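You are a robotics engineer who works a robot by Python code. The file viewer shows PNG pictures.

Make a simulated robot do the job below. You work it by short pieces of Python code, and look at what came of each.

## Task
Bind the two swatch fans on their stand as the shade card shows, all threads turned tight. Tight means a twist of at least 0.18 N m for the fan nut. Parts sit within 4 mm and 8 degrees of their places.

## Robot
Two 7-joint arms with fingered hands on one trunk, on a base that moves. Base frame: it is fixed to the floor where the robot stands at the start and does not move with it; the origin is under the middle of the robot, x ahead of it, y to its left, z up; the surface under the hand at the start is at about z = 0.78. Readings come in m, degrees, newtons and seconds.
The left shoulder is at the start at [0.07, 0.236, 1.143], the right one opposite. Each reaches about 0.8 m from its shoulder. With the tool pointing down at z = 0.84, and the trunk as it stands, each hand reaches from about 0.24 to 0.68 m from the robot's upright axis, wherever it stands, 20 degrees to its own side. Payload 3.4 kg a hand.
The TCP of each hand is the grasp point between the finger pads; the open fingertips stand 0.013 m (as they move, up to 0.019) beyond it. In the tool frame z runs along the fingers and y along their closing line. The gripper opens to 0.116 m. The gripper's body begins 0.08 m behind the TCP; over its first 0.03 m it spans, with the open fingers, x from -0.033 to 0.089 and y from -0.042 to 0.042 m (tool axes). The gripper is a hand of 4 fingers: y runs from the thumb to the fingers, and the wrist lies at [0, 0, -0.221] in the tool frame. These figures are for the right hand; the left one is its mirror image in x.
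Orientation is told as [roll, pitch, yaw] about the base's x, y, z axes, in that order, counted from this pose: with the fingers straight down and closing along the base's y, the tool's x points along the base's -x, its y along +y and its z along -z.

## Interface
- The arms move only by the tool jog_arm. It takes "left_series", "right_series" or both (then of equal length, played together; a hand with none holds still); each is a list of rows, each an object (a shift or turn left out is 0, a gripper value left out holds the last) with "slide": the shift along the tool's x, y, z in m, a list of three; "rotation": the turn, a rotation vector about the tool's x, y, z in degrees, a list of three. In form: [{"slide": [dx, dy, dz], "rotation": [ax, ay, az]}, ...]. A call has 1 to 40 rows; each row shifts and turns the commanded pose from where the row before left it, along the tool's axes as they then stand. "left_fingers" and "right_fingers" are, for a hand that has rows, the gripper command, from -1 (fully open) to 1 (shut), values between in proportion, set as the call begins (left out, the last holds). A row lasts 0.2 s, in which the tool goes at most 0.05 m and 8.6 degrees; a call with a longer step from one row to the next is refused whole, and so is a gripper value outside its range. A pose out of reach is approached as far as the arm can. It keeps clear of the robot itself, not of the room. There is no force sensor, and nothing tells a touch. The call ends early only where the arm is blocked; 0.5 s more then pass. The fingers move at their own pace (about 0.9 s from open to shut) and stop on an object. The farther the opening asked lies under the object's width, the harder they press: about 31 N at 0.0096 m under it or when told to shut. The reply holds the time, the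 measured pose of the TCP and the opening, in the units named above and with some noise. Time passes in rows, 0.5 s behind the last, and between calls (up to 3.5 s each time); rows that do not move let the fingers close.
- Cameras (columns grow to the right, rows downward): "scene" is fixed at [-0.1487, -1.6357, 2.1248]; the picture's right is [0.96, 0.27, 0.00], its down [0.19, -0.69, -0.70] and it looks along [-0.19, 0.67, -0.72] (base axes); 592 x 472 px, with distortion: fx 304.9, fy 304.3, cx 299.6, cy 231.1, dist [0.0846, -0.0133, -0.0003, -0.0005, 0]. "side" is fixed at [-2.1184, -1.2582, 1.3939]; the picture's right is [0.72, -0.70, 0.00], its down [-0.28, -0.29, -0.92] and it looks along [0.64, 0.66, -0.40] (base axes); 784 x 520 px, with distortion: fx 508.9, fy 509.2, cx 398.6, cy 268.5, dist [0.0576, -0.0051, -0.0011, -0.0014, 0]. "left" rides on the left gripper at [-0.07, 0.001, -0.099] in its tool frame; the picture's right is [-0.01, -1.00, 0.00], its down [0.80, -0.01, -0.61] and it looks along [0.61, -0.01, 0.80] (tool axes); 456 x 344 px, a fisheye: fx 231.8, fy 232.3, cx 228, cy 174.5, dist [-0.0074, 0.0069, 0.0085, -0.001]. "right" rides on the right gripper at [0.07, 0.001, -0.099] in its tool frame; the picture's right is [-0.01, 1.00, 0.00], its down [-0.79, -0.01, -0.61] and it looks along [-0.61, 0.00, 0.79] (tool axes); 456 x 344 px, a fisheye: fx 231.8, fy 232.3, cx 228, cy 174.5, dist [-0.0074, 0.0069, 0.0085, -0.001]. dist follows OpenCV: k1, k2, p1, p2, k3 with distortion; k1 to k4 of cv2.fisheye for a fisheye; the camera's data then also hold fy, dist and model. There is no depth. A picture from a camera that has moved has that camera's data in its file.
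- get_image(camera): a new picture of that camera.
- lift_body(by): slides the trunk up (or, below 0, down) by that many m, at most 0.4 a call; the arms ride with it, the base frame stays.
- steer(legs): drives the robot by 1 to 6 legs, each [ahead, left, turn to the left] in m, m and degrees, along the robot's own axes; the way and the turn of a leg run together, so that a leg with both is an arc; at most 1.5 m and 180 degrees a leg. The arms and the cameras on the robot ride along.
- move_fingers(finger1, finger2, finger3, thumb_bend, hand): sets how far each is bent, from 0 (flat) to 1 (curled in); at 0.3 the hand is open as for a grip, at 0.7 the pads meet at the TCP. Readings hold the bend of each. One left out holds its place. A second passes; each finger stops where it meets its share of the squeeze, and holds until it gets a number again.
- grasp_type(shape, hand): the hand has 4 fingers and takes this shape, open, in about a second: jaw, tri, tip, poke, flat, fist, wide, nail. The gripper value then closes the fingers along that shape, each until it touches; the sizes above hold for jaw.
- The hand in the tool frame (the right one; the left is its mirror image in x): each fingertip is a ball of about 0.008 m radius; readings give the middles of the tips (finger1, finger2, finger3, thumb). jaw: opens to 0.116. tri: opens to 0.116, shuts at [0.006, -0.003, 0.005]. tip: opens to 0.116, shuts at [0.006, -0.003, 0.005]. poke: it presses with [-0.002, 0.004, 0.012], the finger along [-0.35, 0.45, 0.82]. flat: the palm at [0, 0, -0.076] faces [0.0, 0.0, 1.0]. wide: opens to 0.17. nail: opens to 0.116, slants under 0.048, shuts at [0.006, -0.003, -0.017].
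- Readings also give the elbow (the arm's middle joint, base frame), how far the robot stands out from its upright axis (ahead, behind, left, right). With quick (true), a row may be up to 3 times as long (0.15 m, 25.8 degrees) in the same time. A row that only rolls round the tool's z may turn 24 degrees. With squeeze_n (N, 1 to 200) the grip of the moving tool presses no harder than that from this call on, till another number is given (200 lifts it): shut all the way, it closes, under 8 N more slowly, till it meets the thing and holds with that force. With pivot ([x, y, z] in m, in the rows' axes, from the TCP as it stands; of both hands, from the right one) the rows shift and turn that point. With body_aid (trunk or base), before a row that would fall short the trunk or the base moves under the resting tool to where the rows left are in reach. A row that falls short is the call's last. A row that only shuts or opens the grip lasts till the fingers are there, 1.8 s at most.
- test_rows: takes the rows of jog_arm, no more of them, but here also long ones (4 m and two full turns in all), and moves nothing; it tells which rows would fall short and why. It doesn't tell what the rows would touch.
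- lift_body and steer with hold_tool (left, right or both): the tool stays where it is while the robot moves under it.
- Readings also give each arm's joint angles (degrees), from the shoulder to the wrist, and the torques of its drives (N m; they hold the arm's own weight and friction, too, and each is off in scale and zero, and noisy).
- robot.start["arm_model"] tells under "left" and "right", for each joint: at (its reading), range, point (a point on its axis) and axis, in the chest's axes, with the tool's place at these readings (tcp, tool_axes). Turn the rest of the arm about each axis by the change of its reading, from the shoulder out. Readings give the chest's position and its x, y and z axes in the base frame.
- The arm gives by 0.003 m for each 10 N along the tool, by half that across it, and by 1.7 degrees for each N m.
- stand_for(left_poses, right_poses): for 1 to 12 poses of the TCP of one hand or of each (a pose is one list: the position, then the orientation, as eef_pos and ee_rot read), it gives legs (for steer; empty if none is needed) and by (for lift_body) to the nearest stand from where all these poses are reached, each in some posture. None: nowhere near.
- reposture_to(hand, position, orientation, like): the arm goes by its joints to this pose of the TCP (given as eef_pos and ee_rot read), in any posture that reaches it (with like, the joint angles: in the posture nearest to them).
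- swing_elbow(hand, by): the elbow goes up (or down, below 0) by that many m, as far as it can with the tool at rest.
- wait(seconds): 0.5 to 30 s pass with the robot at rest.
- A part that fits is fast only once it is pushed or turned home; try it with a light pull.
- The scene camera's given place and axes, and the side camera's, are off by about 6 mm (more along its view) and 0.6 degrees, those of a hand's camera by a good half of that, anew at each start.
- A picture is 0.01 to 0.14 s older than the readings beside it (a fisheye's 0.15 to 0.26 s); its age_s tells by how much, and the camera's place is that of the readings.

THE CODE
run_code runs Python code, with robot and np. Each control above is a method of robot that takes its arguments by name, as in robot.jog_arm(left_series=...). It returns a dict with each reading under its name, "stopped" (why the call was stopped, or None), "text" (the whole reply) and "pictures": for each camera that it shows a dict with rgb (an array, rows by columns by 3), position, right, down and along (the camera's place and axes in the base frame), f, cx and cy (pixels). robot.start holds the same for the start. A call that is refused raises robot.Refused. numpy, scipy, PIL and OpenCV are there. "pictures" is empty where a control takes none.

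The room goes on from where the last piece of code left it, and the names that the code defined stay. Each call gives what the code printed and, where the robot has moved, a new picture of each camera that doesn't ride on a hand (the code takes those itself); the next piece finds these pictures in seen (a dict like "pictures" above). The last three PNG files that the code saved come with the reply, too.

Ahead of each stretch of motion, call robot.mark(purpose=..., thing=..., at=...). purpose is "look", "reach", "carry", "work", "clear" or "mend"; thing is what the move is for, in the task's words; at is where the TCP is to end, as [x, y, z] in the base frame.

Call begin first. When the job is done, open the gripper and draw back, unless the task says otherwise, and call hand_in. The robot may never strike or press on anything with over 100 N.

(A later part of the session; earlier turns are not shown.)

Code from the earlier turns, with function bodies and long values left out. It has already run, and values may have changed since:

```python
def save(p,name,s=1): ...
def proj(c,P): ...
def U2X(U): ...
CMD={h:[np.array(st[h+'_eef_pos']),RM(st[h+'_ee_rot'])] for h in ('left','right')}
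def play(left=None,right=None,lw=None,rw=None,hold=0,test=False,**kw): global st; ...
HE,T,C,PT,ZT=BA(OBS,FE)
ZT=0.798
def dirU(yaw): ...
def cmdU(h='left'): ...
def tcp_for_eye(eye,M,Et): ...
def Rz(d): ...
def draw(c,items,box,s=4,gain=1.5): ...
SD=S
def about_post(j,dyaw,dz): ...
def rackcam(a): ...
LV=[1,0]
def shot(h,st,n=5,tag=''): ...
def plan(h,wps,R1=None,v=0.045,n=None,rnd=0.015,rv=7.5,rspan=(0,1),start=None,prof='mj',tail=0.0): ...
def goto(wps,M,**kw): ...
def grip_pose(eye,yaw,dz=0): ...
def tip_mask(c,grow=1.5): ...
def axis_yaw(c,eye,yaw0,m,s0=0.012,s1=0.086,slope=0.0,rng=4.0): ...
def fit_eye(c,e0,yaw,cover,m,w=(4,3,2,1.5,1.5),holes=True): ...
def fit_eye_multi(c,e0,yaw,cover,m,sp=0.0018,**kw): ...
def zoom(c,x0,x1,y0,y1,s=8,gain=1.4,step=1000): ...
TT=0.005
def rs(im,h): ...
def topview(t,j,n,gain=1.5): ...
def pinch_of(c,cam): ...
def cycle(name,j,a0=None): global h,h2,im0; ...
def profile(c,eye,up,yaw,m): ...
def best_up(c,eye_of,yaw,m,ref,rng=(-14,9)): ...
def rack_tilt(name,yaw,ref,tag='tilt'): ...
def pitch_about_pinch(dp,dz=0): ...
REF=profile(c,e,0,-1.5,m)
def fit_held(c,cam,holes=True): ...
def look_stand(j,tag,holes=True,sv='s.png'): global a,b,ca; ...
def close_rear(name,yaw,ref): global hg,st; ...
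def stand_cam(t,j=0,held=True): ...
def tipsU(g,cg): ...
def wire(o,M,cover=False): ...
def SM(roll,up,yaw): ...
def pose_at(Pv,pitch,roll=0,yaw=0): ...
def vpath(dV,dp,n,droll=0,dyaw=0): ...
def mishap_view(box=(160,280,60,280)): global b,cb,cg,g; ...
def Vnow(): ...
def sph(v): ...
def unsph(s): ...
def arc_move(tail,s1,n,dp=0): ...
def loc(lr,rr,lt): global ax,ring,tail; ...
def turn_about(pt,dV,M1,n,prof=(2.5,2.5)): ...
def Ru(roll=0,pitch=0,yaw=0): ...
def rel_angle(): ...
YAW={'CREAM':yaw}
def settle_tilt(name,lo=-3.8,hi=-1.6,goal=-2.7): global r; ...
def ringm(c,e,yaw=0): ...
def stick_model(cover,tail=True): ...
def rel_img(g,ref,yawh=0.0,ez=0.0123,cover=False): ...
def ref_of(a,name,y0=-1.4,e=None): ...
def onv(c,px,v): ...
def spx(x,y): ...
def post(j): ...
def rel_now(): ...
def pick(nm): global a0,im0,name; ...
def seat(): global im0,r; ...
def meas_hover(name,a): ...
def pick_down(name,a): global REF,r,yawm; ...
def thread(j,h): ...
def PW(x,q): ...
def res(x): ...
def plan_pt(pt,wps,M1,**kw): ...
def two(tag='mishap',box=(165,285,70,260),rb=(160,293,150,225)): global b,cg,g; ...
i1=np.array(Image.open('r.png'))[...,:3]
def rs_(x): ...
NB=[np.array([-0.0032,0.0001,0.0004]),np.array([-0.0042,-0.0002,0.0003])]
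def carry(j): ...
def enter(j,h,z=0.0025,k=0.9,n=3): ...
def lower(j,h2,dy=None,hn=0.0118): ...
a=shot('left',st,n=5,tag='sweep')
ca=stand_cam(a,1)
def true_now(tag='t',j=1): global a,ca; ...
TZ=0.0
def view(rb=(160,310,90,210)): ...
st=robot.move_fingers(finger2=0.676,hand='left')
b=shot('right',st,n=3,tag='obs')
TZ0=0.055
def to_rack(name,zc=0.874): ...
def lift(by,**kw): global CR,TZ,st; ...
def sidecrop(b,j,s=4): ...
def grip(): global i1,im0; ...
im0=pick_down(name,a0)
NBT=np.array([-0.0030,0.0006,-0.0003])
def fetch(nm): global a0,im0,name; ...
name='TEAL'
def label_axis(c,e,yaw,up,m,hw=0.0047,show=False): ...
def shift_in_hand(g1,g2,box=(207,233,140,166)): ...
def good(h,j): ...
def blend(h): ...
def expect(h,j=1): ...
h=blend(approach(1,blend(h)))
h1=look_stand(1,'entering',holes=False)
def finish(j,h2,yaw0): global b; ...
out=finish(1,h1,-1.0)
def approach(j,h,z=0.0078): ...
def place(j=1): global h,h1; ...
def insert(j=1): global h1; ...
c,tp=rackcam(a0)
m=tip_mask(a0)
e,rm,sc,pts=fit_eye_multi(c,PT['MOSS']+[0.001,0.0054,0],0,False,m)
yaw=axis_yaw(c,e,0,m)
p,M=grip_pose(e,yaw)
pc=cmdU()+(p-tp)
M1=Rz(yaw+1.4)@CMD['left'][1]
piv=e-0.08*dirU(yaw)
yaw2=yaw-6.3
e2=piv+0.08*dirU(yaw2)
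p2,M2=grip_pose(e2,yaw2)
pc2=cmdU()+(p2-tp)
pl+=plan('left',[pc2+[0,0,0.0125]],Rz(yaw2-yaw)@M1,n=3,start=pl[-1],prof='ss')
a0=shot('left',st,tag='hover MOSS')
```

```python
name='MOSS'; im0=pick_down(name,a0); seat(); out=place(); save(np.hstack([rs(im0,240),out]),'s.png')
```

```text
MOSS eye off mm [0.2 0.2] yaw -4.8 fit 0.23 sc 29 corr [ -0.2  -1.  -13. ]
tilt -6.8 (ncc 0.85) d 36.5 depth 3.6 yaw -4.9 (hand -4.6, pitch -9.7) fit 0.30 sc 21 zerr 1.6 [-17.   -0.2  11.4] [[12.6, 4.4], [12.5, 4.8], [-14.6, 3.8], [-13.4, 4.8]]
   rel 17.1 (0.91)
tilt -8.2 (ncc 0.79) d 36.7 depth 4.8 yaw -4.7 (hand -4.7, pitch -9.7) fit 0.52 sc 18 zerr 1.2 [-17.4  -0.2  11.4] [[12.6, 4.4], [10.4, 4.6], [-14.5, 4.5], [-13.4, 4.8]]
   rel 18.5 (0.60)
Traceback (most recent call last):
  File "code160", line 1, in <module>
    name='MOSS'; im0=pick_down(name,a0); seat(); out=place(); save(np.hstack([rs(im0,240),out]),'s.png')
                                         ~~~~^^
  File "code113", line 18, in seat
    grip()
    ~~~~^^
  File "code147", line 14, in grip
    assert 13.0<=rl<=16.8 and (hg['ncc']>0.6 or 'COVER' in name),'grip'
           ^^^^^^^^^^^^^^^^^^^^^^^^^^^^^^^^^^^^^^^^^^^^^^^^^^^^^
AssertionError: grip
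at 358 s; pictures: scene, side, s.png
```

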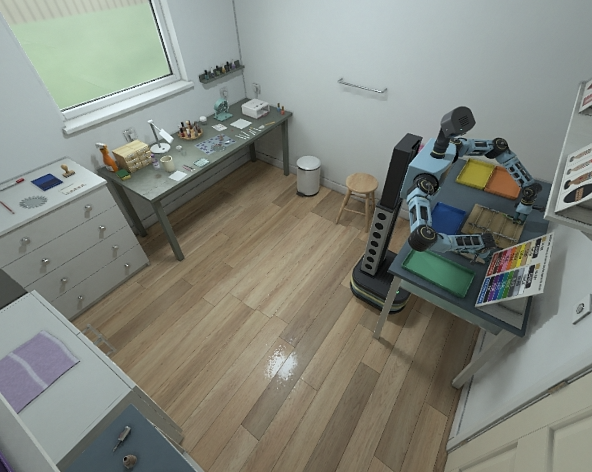

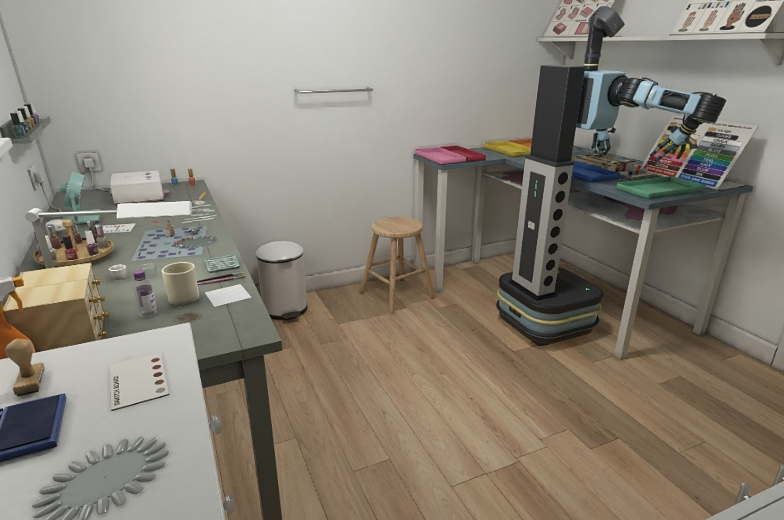

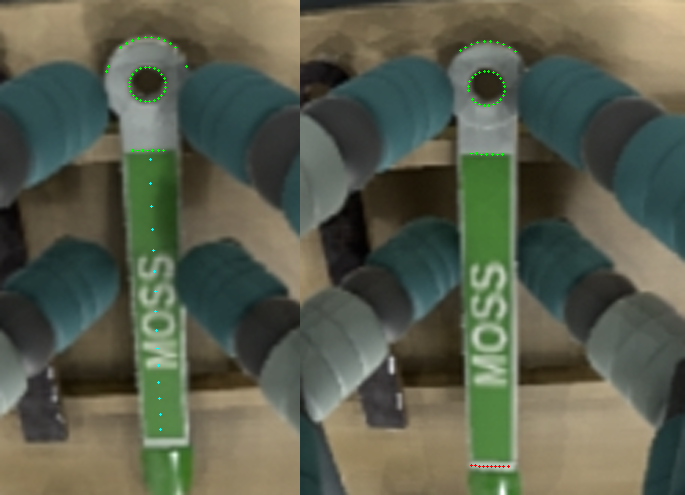

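```python
st=robot.move_fingers(finger3=0.655,hand='left')
pc,Mc=pitch_about_pinch(-1.1,0.0006); goto([pc],Mc,n=2,prof='ss'); r=rack_tilt(name,yawm,REF); rl=rel_now(); save(r['img'],'s.png')
if 13.8<=rl<=16.0: grip()
```

```text
tilt -3.2 (ncc 0.47) d 37.3 depth 1.9 yaw -2.6 (hand -4.7, pitch -10.9) fit 0.25 sc 26 zerr 1.4 [-17.6  -0.1  12. ] [[12.6, 4.4], [12.0, 5.0], [-15.1, 4.4], [-13.4, 4.8]]
   rel 14.3 (0.94)
tilt -1.0 (ncc 0.91) d 37.2 depth 0.7 yaw -5.0 (hand -4.7, pitch -10.9) fit 0.47 sc 20 zerr 2.7 [-17.6  -0.4  13. ] [[12.6, 4.4], [12.6, 6.3], [-12.4, 6.3], [-13.4, 4.8]]
   rel 11.5 (0.93)
Traceback (most recent call last):
  File "code161", line 3, in <module>
    if 13.8<=rl<=16.0: grip()
                       ~~~~^^
  File "code147", line 14, in grip
    assert 13.0<=rl<=16.8 and (hg['ncc']>0.6 or 'COVER' in name),'grip'
           ^^^^^^^^^^^^^^^^^^^^^^^^^^^^^^^^^^^^^^^^^^^^^^^^^^^^^
AssertionError: grip
at 361 s; pictures: scene, side, s.png
```

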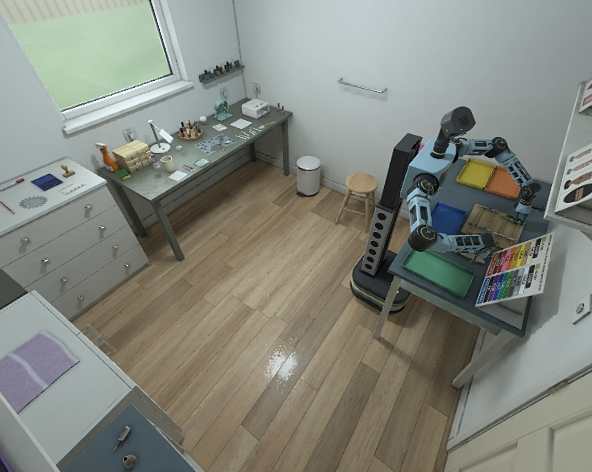

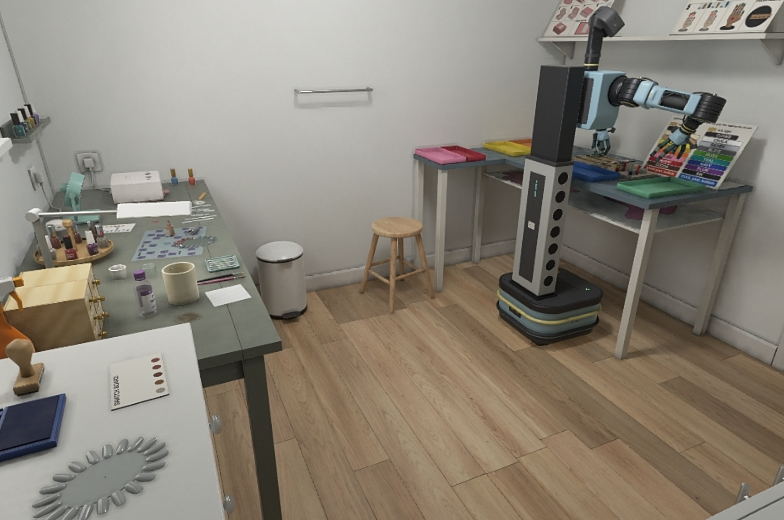

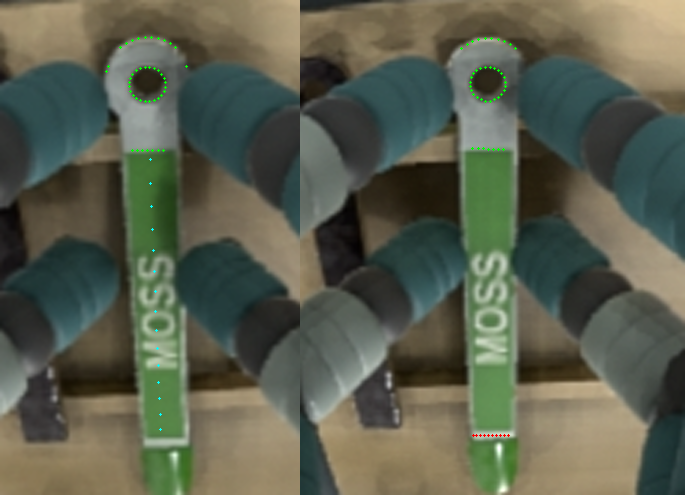

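```python
out=place(); save(out,'s.png')
```

```text
cam 0.18 n 77 | depth 0.2 up 1.0 (0.89) yaw 1.3 med 0.29 sc 22 | eye-post [ 0.  -1.5 16.5] true-cmd [-3.6 -0.3 -0.8] [[12.6, 4.4], [10.8, 5.4], [-13.0, 7.0], [-13.4, 4.8]]
 cam 0.26 n 78 | depth 0.3 up 1.2 (0.89) yaw 1.3 med 0.52 sc 18 | eye-post [-0.2 -0.5  9.2] true-cmd [-3.5  0.2  0.6] [[12.6, 4.4], [10.8, 5.4], [-13.0, 7.0], [-13.4, 4.8]]
   now [-0.4 -0.5  9.1] expected after settling [ 0.1 -0.1  8.2]
 cam 0.28 n 76 | depth -0.5 up 1.2 (0.88) yaw 1.2 med 0.21 sc 14 | eye-post [ 0.2 -1.   0.4] true-cmd [-2.9 -0.  -1. ] [[13.5, 4.3], [12.9, 3.8], [-11.6, 6.3], [-13.4, 4.8]]
   shift [0.42 0.45] 0.96
   shift (array([-1.8734,  1.2245]), np.float64(0.775697538822413))
   dz 33.8 dy 0.0: lies at -0.8 deg [9, 5]
at 373 s; pictures: scene, side, s.png
```

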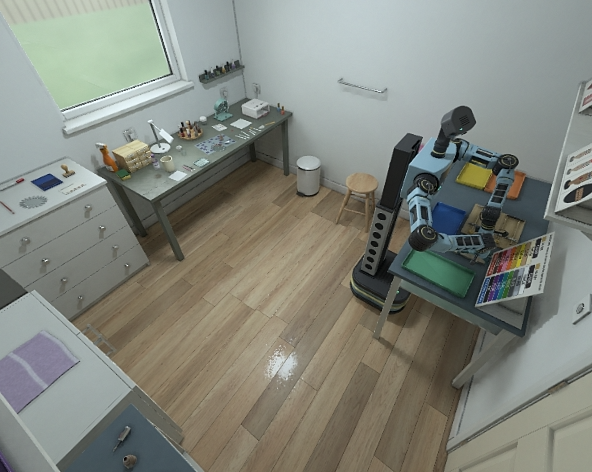

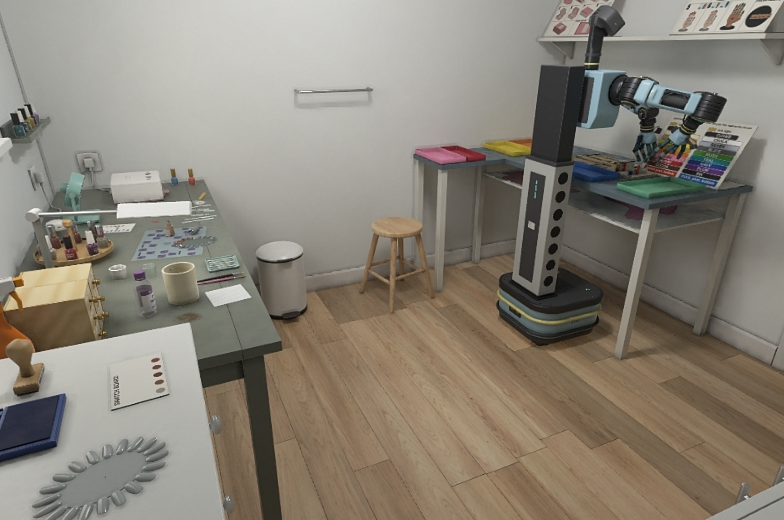

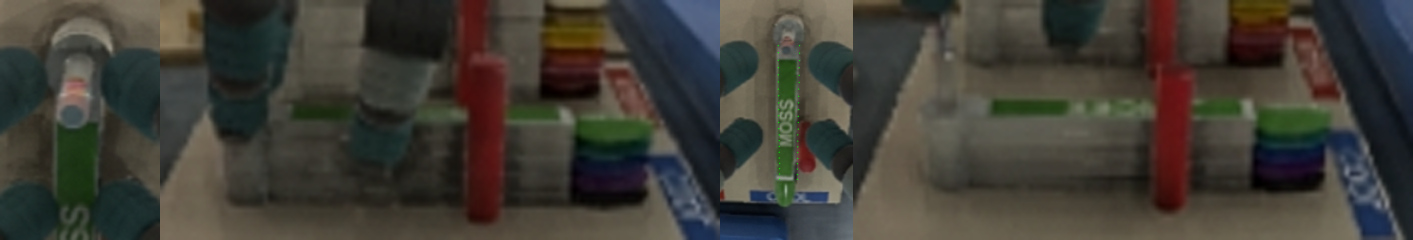

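```python
def pick_down(name,a):
    global REF,yawm,r
    cover='COVER' in name; c,tp=rackcam(a); m=tip_mask(a); e0=PT[name].copy(); e0[2]=ZT; y0=YAW.get(name,-1.4)
    e,rm,sc,pts=max((fit_eye(c,e0+[i*0.002,j*0.002,0],y0,cover,m) for i in (-1,0,1) for j in range(-4,5)),key=lambda r:r[2]); yaw=axis_yaw(c,e,y0,m,rng=6); REF=profile(c,e,0,yaw,m); yawm=yaw
    i0=draw(a,[(pts,(0,255,0)),(proj(c,U2X(np.array([e-s*dirU(yaw) for s in np.arange(0.015,0.09,0.005)]))),(0,255,255))],(170,270,95,260),3,gain=2.2 if cover else 1.5)
    print(name,'eye off mm',((e-PT[name])[:2]*1000).round(1),'yaw %.1f fit %.2f sc %.0f'%(yaw,rm,sc),end=' ')
    if not(rm<0.3 and sc>26 and np.linalg.norm((e-PT[name])[:2])<0.0065 and abs(yaw-y0)<3.0) and not FORCE: save(i0,'s.png'); raise RuntimeError('check the picture')
    p,M=grip_pose(e,yaw); pc=cmdU()+(p-tp); Mc=Rz(yaw-y0)@CMD['left'][1]
    print('corr',((pc-cmdU())*1000).round(1))
    goto([pc+[0,0,0.012],pc],Mc,n=5+int(np.linalg.norm((pc-cmdU())[:2])>0.003),rspan=(0,0.4),rnd=0.003,prof='tail',hold=1)
    r=rack_tilt(name,yaw,REF); out=np.hstack([i0,r['img']]); save(out,'s.png')
    assert -2<r['depth']*1e3 and abs(r['Et'][1])<0.002,'not down'
    return out
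FORCE=False
def seat():
    global r,im0
    rl=rel_now()
    for _ in range(2):
        if rl>=13.9: break
        dp=(15.3-rl)/2.0+(0.2 if r['up']>-0.5 else 0)
        pc,Mc=pitch_about_pinch(min(dp,2.0),-0.0002); goto([pc],Mc,n=2,prof='ss'); r=rack_tilt(name,yawm,REF); rl=rel_now()
    im0=np.hstack([im0[:,:300],r['img']]); save(im0,'s.png')
    assert 13.5<=rl<=16.6 and (r['ncc']>0.6 or 'COVER' in name),'tilt'
    grip()
def grip():
    global i1,im0
    i1=close_rear(name,yawm,REF); im0=np.hstack([im0[:,:300],i1]); save(im0,'s.png'); rl=rel_now(); hg['rel']=rl
    assert 11.5<=rl<=16.8 and (hg['ncc']>0.6 or 'COVER' in name),'grip'
PITCH=-10.1
fetch('SLATE'); out=place(); save(np.hstack([rs(im0,240),out]),'s.png')
```

```text
SLATE eye off mm [0.9 2.4] yaw 0.6 fit 0.48 sc 21 Traceback (most recent call last):
  File "code163", line 30, in <module>
    fetch('SLATE'); out=place(); save(np.hstack([rs(im0,240),out]),'s.png')
    ~~~~~^^^^^^^^^
  File "code151", line 10, in fetch
    name=nm; a0=to_rack(name); im0=pick_down(name,a0); seat()
                                   ~~~~~~~~~^^^^^^^^^
  File "code163", line 7, in pick_down
    if not(rm<0.3 and sc>26 and np.linalg.norm((e-PT[name])[:2])<0.0065 and abs(yaw-y0)<3.0) and not FORCE: save(i0,'s.png'); raise RuntimeError('check the picture')
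                                                                                                                              ^^^^^^^^^^^^^^^^^^^^^^^^^^^^^^^^^^^^^^^
RuntimeError: check the picture
at 376 s; pictures: scene, side, s.png
```

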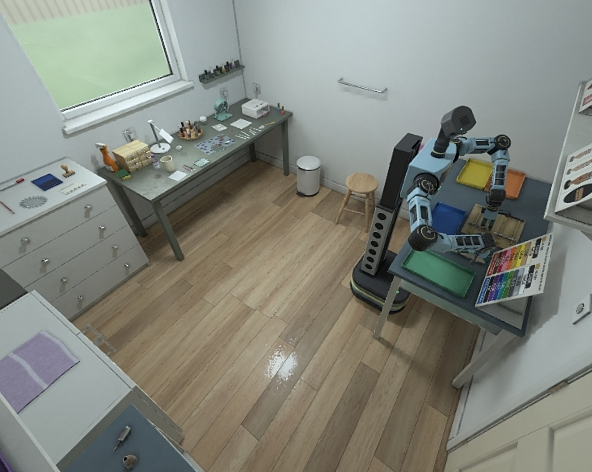

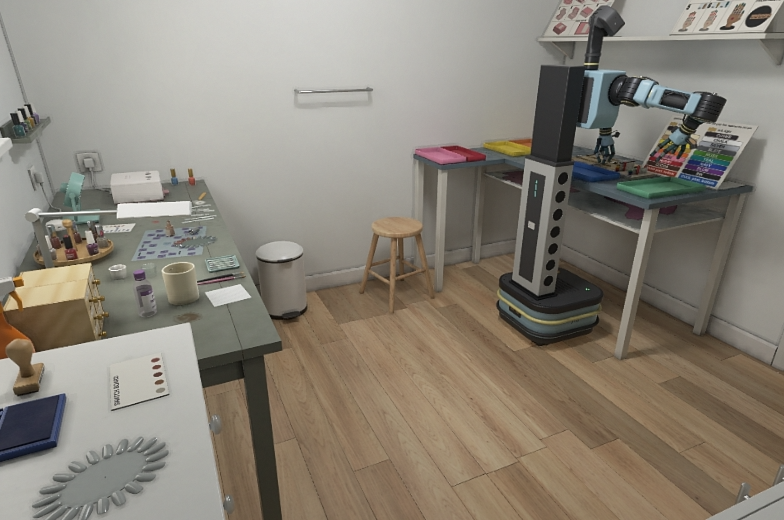

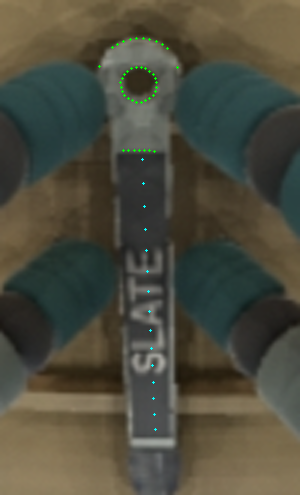

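```python
FORCE=True; im0=pick_down(name,a0); FORCE=False; seat(); out=place(); save(np.hstack([rs(im0,240),out]),'s.png')
```

```text
SLATE eye off mm [0.9 2.4] yaw 0.6 fit 0.48 sc 21 corr [ -0.2   0.6 -13.3]
tilt -4.0 (ncc 0.87) d 36.2 depth 2.6 yaw -0.1 (hand 0.6, pitch -10.1) fit 0.30 sc 23 zerr 1.2 [-16.7   0.1  11.4] [[13.8, 5.2], [13.2, 5.3], [-13.7, 4.9], [-12.9, 5.2]]
   rel 14.7 (0.70)
tilt -5.0 (ncc 0.94) d 36.1 depth 1.8 yaw 0.7 (hand 0.6, pitch -9.9) fit 0.28 sc 23 zerr 2.8 [-16.4   0.1  13. ] [[13.8, 5.2], [11.9, 6.2], [-12.0, 5.1], [-12.9, 5.2]]
   rel 14.3 (0.93)
 cam 0.23 n 77 | depth 2.3 up 0.6 (0.88) yaw 0.4 med 0.30 sc 23 | eye-post [ 0.5 -1.7 17. ] true-cmd [-3.3 -0.9 -0.3] [[13.8, 5.2], [11.9, 6.2], [-11.9, 7.1], [-12.9, 5.2]]
 cam 0.26 n 78 | depth 2.3 up 0.6 (0.86) yaw 0.5 med 0.40 sc 19 | eye-post [ 0.3 -1.7  7.9] true-cmd [-3.1 -1.  -0.3] [[13.8, 5.2], [11.9, 6.2], [-11.9, 7.1], [-12.9, 5.2]]
   now [-0.  -1.7  7.8] expected after settling [ 0.1 -0.   7.8]
Traceback (most recent call last):
  File "code164", line 1, in <module>
    FORCE=True; im0=pick_down(name,a0); FORCE=False; seat(); out=place(); save(np.hstack([rs(im0,240),out]),'s.png')
                                                                 ~~~~~^^
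  File "code158", line 11, in place
    assert good(h,j) and np.linalg.norm(x[:2])<0.00075 and np.linalg.norm(now[:2])<0.0014 and h['yaw']<1.8,'aim'
           ^^^^^^^^^^^^^^^^^^^^^^^^^^^^^^^^^^^^^^^^^^^^^^^^^^^^^^^^^^^^^^^^^^^^^^^^^^^^^^^^^^^^^^^^^^^^^^^
AssertionError: aim
at 383 s; pictures: scene, side, s.png
```

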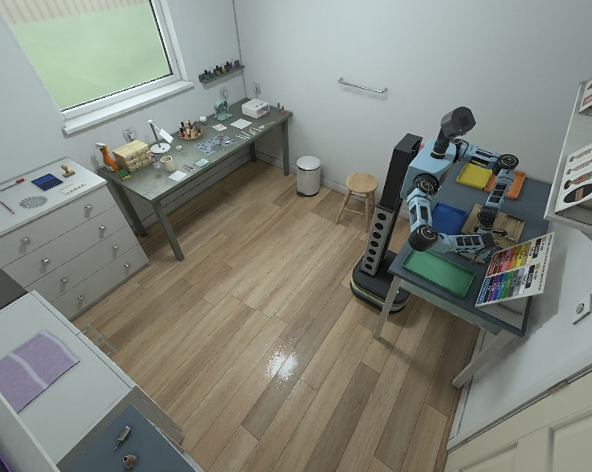

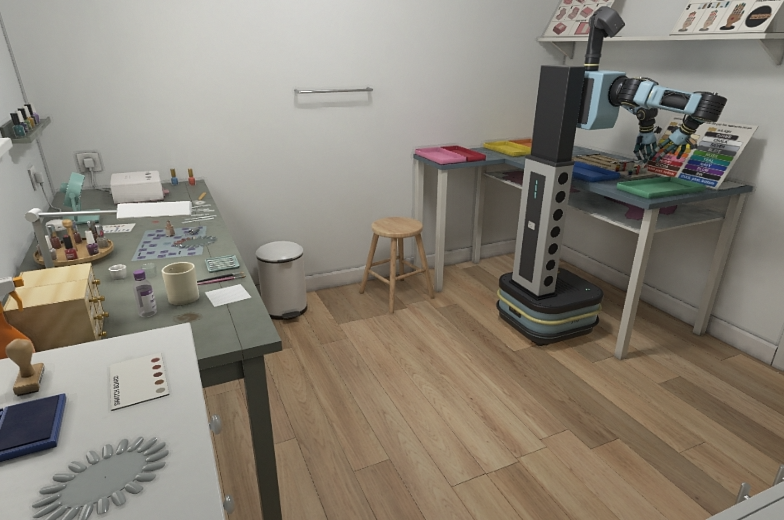

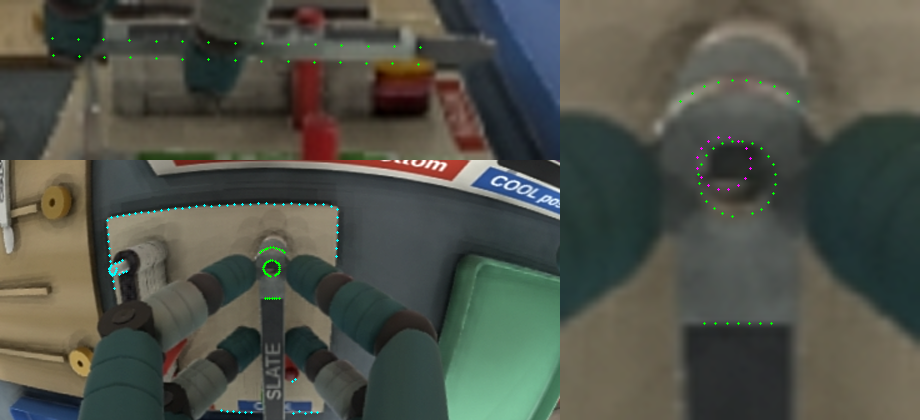

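```python
lift(-0.0015); h=blend(look_stand(1,'close over post')); x=expect(h)
```

```text
cam 0.25 n 79 | depth 2.3 up 0.6 (0.86) yaw 0.6 med 0.37 sc 19 | eye-post [ 0.1 -1.8  6. ] true-cmd [-3.4 -1.2 -0.7] [[13.8, 5.2], [11.9, 6.2], [-11.9, 7.1], [-12.9, 5.2]]
   now [-0.3 -1.8  5.9] expected after settling [0.1 0.  6.3]
at 384 s; pictures: scene, side, s.png
```

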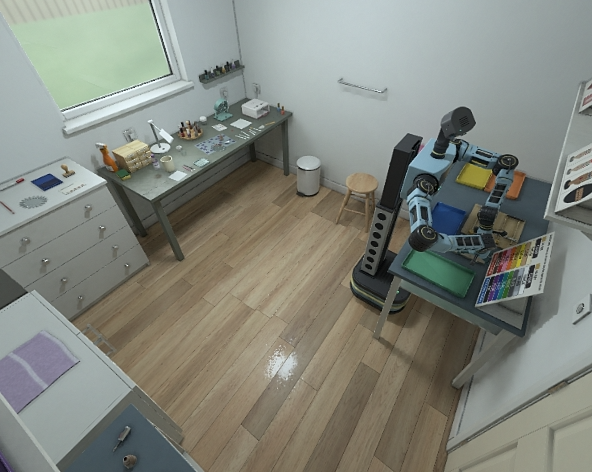

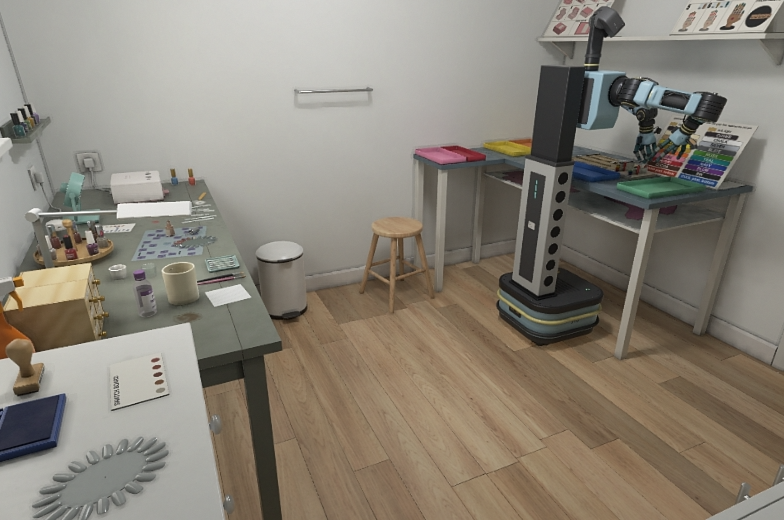

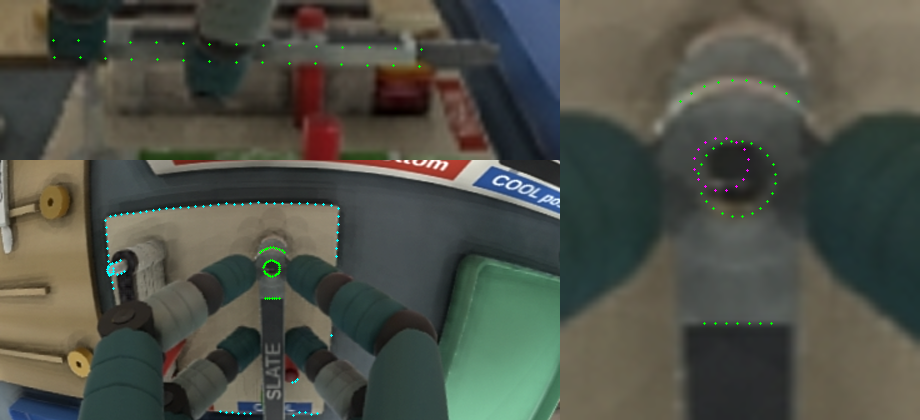

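```python
goto([cmdU()+[0.0001,0.0009,0.0003]],None,n=2,prof='ss'); h=blend(look_stand(1,'close over post')); x=expect(h)
```

```text
cam 0.25 n 79 | depth 2.3 up 0.6 (0.86) yaw 0.6 med 0.28 sc 23 | eye-post [-0.1 -1.8  5.2] true-cmd [-3.7 -2.1 -1.8] [[13.8, 5.2], [11.9, 6.2], [-11.9, 7.1], [-12.9, 5.2]]
   now [-0.5 -1.8  5.1] expected after settling [0.2 0.9 6.6]
at 384 s; pictures: scene, side, s.png
```

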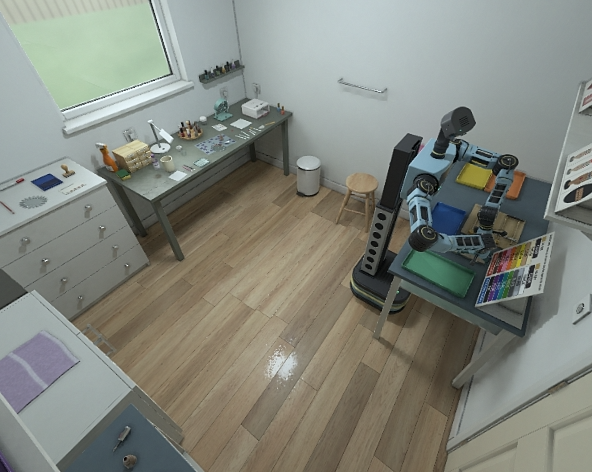

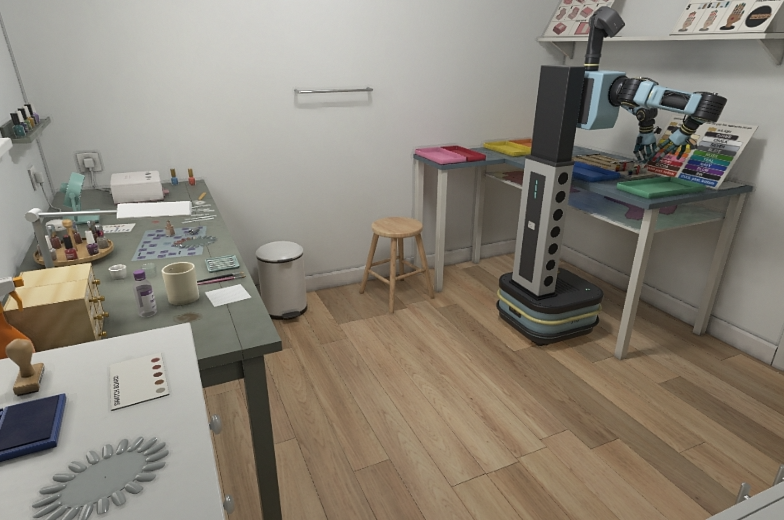

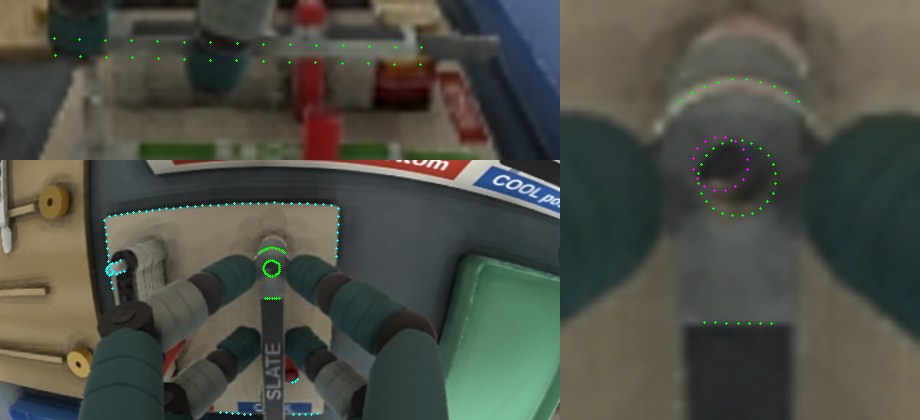

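```python
goto([cmdU()+[0,0,0.0035]],None,n=2,prof='ss'); h=blend(look_stand(1,'close over post')); x=expect(h)
```

```text
cam 0.28 n 79 | depth 2.3 up 0.6 (0.90) yaw 0.3 med 0.26 sc 22 | eye-post [ 0.3 -1.5  9.3] true-cmd [-3.2 -1.6 -1.2] [[13.8, 5.2], [11.9, 6.2], [-11.9, 7.1], [-12.9, 5.2]]
   now [-0.1 -1.5  9.2] expected after settling [ 0.2  0.6 10.1]
at 386 s; pictures: scene, side, s.png
```

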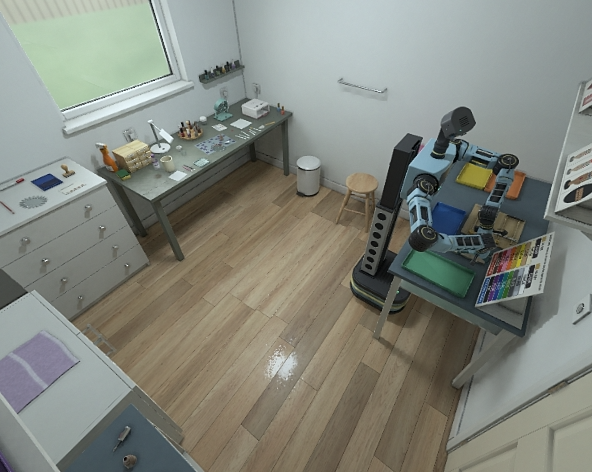

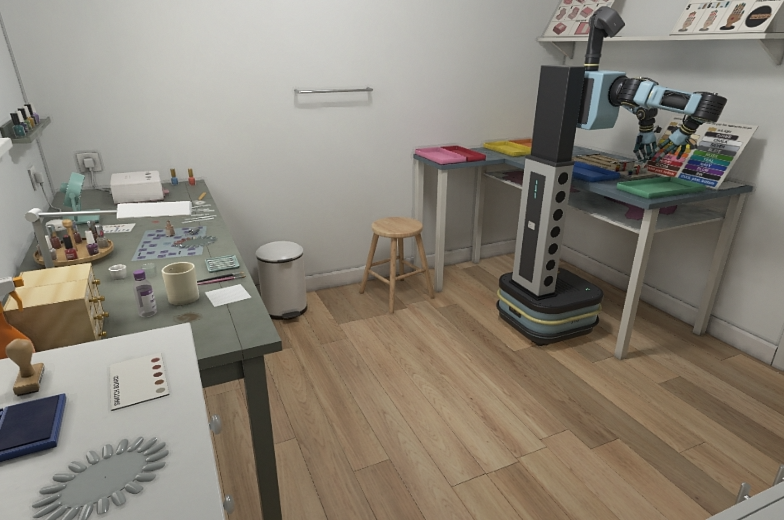

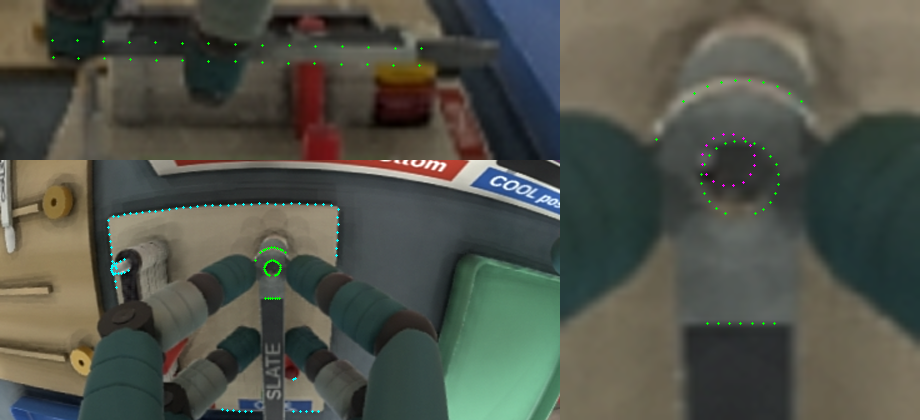

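```python
goto([cmdU()+[0,0.0008,-0.002]],None,n=2,prof='ss'); h=blend(look_stand(1,'close over post')); x=expect(h)
```

```text
cam 0.23 n 78 | depth 2.4 up 0.4 (0.86) yaw 0.8 med 0.33 sc 22 | eye-post [0.1 0.2 8.8] true-cmd [-3.5 -0.9  0.4] [[13.8, 5.2], [11.9, 6.2], [-11.9, 7.1], [-12.9, 5.2]]
   now [0.1 0.2 8.8] expected after settling [0.6 1.7 8.2]
at 386 s; pictures: scene, side, s.png
```

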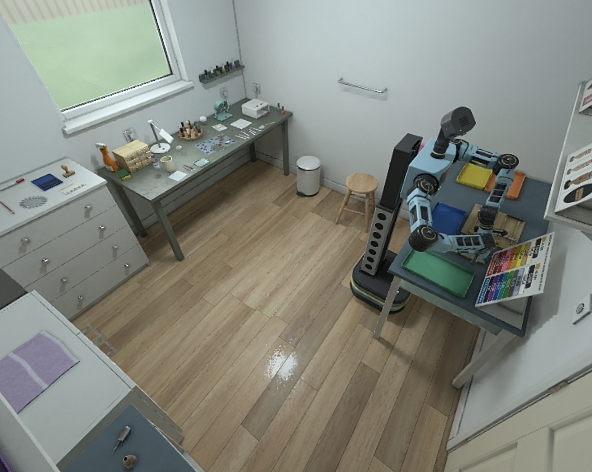

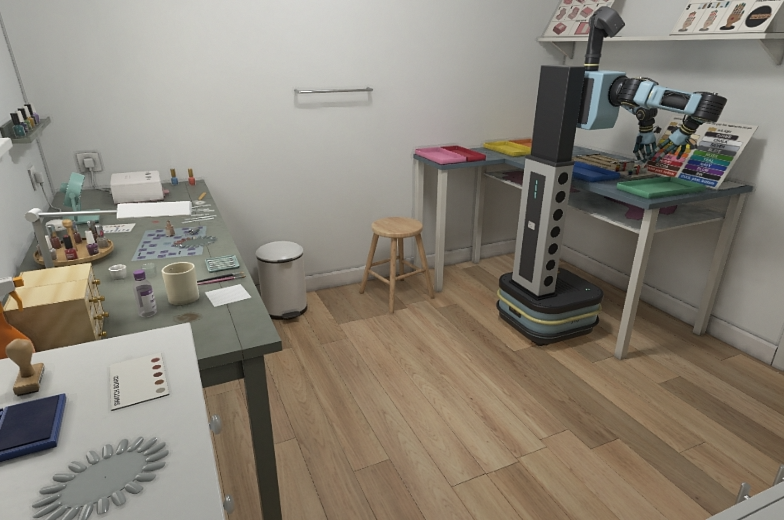

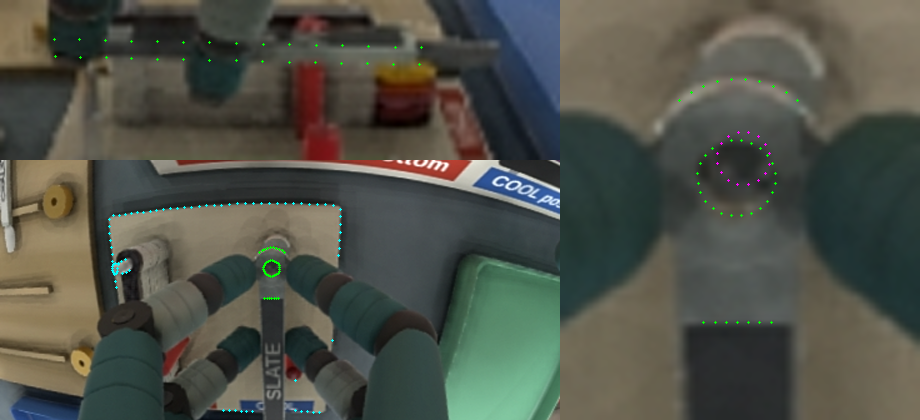

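```python
def insert(j=1):
    global h1
    a1=a; lift(-(h['eye'][2]-post(j)[2]-0.003)); h1=look_stand(j,'entering',holes=False); sh,q=shift_in_hand(a1,a); print('   shift',sh.round(2),round(q,2))
    assert abs(sh[1])<0.8 and abs(sh[0])<1.0 and q>0.75 and h1['eye'][2]-post(j)[2]<0.003,'entry'
    return finish(j,h1,(h['yaw']+h1['yaw'])/2)
out=insert(); save(out,'s.png')
```

```text
cam 0.20 n 78 | depth 0.2 up 2.0 (0.86) yaw 0.9 med 0.28 sc 13 | eye-post [0.3 1.1 1.9] true-cmd [-3.4 -0.  -0.8] [[13.8, 5.2], [9.7, 4.5], [-10.3, 5.3], [-12.9, 5.2]]
   shift [-0.08  0.17] 0.97
   shift (array([ 0.5382, -1.3539]), np.float64(0.9153142431553423))
   dz 30.2 dy 0.0: lies at -0.7 deg [9, 6]
at 391 s; pictures: scene, side, s.png
```

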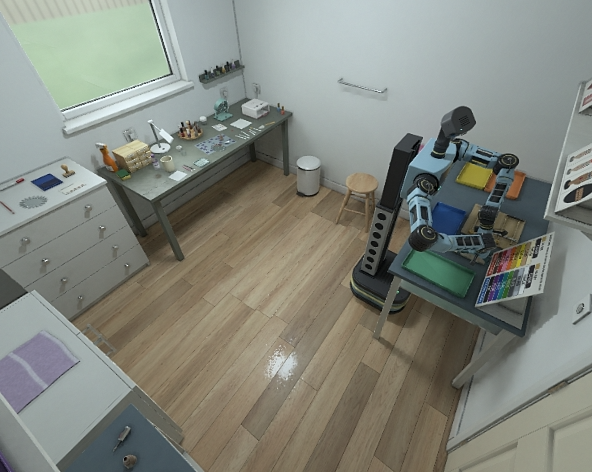

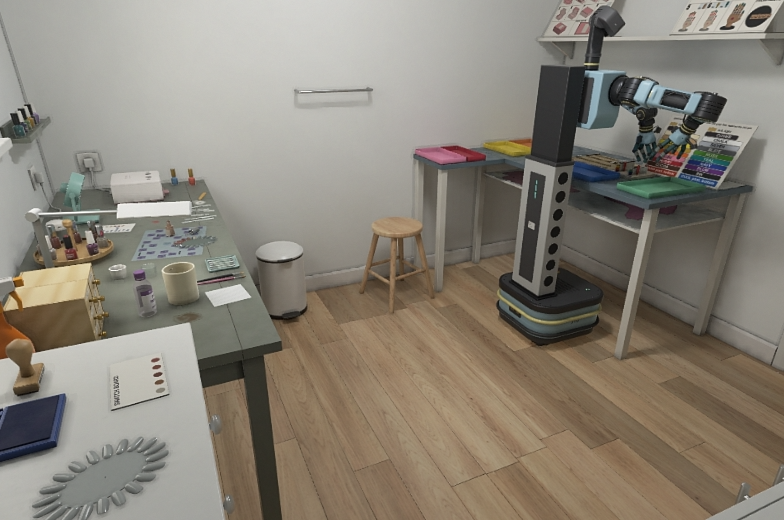

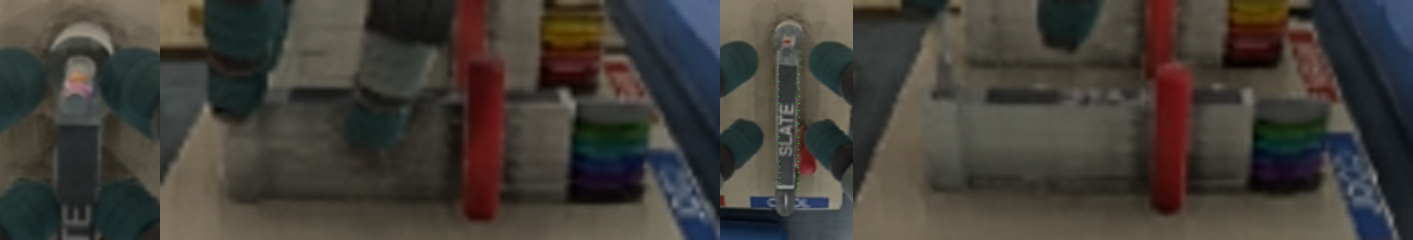

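```python
NBT=np.array([-0.0031,0.0001,-0.0003]); NB[1]=NBT.copy()
def expect(h,j=1):
    bm=h['tcp']-cmdU(); now=h['eye']-post(j); x=now+0.55*(np.array([-0.0029,0.00045,0])-bm); print('   now',(now*1e3).round(1),'expected after settling',(x*1e3).round(1)[:2]); return x
def place(j=1):
    global h
    carry(j); h=blend(look_stand(j,'over post')); h=blend(approach(j,h,z=0.0098)); return aim_insert(j)
def aim_insert(j=1):
    global h
    for k in range(3):
        x=expect(h,j); now=h['eye']-post(j); assert good(h,j) and h['yaw']<1.8,'held'
        if np.linalg.norm(x[:2])<0.0007 and np.linalg.norm(now[:2])<0.0012: return insert(j)
        assert k<2,'aim'
        goto([cmdU()+np.r_[-(0.5*x[:2]+0.25*now[:2]),-min(0.002,max(0,now[2]-0.0068))]],None,n=2,prof='ss'); h=blend(look_stand(j,'close over post'))
fetch('SILVER'); out=place(); save(np.hstack([rs(im0,240),out]),'s.png')
```

```text
SILVER eye off mm [1.2 0.6] yaw -1.0 fit 0.11 sc 31 corr [ -0.8  -0.3 -13.8]
tilt -5.4 (ncc 0.93) d 36.2 depth 2.5 yaw -0.6 (hand -0.9, pitch -10.1) fit 0.31 sc 23 zerr 2.0 [-16.6  -0.1  11.9] [[13.9, 5.1], [13.0, 4.6], [-13.2, 4.3], [-12.5, 4.8]]
   rel 15.9 (0.91)
tilt -4.4 (ncc 0.82) d 36.4 depth 2.4 yaw -0.1 (hand -0.9, pitch -9.9) fit 0.34 sc 22 zerr 2.1 [-16.9  -0.4  11.8] [[13.9, 5.1], [12.5, 5.3], [-12.3, 5.2], [-13.9, 5.2]]
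   rel 14.5 (0.83)
 cam 0.21 n 78 | depth 2.3 up -0.4 (0.93) yaw 0.6 med 0.42 sc 21 | eye-post [ 0.3 -1.  16.8] true-cmd [-3.1 -1.9 -0.6] [[13.9, 5.1], [12.5, 5.3], [-12.3, 5.2], [-13.9, 5.2]]
 cam 0.24 n 81 | depth 2.4 up -0.6 (0.93) yaw 0.8 med 0.36 sc 22 | eye-post [ 0.3 -0.5  9.9] true-cmd [-2.9 -0.3 -0.3] [[13.9, 5.1], [12.5, 5.3], [-12.3, 5.2], [-13.9, 5.2]]
   now [ 0.2 -0.5  9.9] expected after settling [ 0.2 -0.1]
 cam 0.24 n 80 | depth -0.0 up 2.6 (0.92) yaw 0.9 med 0.09 sc 17 | eye-post [0.9 0.  1.9] true-cmd [-2.2  0.8 -1.4] [[13.9, 5.1], [11.2, 5.3], [-11.7, 4.3], [-13.9, 5.2]]
   shift [ 0.54 -0.04] 0.52
Traceback (most recent call last):
  File "code170", line 14, in <module>
    fetch('SILVER'); out=place(); save(np.hstack([rs(im0,240),out]),'s.png')
                         ~~~~~^^
  File "code170", line 6, in place
    carry(j); h=blend(look_stand(j,'over post')); h=blend(approach(j,h,z=0.0098)); return aim_insert(j)
                                                                                          ~~~~~~~~~~^^^
  File "code170", line 11, in aim_insert
    if np.linalg.norm(x[:2])<0.0007 and np.linalg.norm(now[:2])<0.0012: return insert(j)
                                                                               ~~~~~~^^^
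  File "code169", line 4, in insert
    assert abs(sh[1])<0.8 and abs(sh[0])<1.0 and q>0.75 and h1['eye'][2]-post(j)[2]<0.003,'entry'
           ^^^^^^^^^^^^^^^^^^^^^^^^^^^^^^^^^^^^^^^^^^^^^^^^^^^^^^^^^^^^^^^^^^^^^^^^^^^^^^
AssertionError: entry
at 406 s; pictures: scene, side, s.png
```

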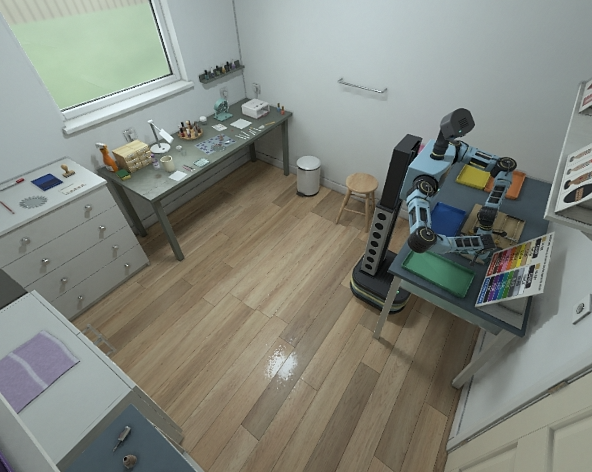

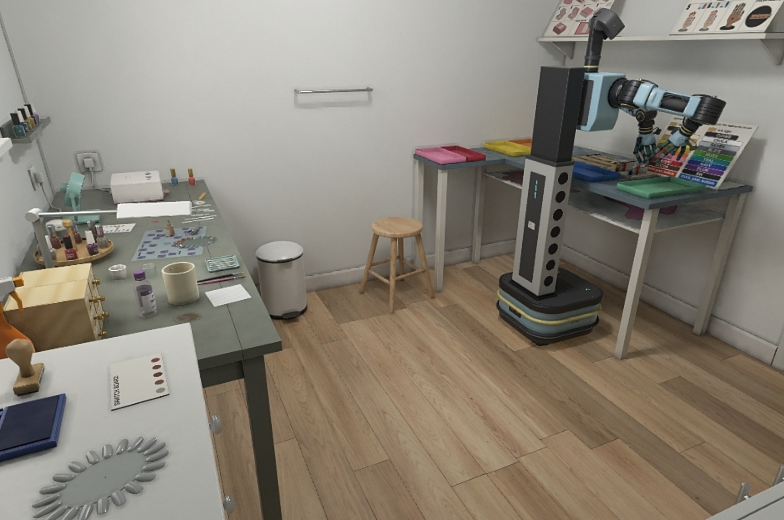

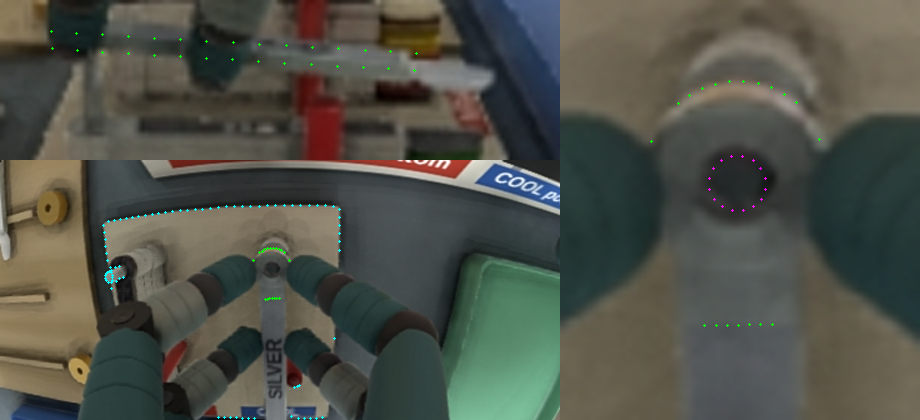

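```python
out=finish(1,h1,0.85); save(out,'s.png')
```

```text
shift (array([-1.4063,  0.0006]), np.float64(0.5982573775597195))
   dz 25.5 dy 0.0: lies at -0.0 deg [9, 7]
at 409 s; pictures: scene, side, s.png
```

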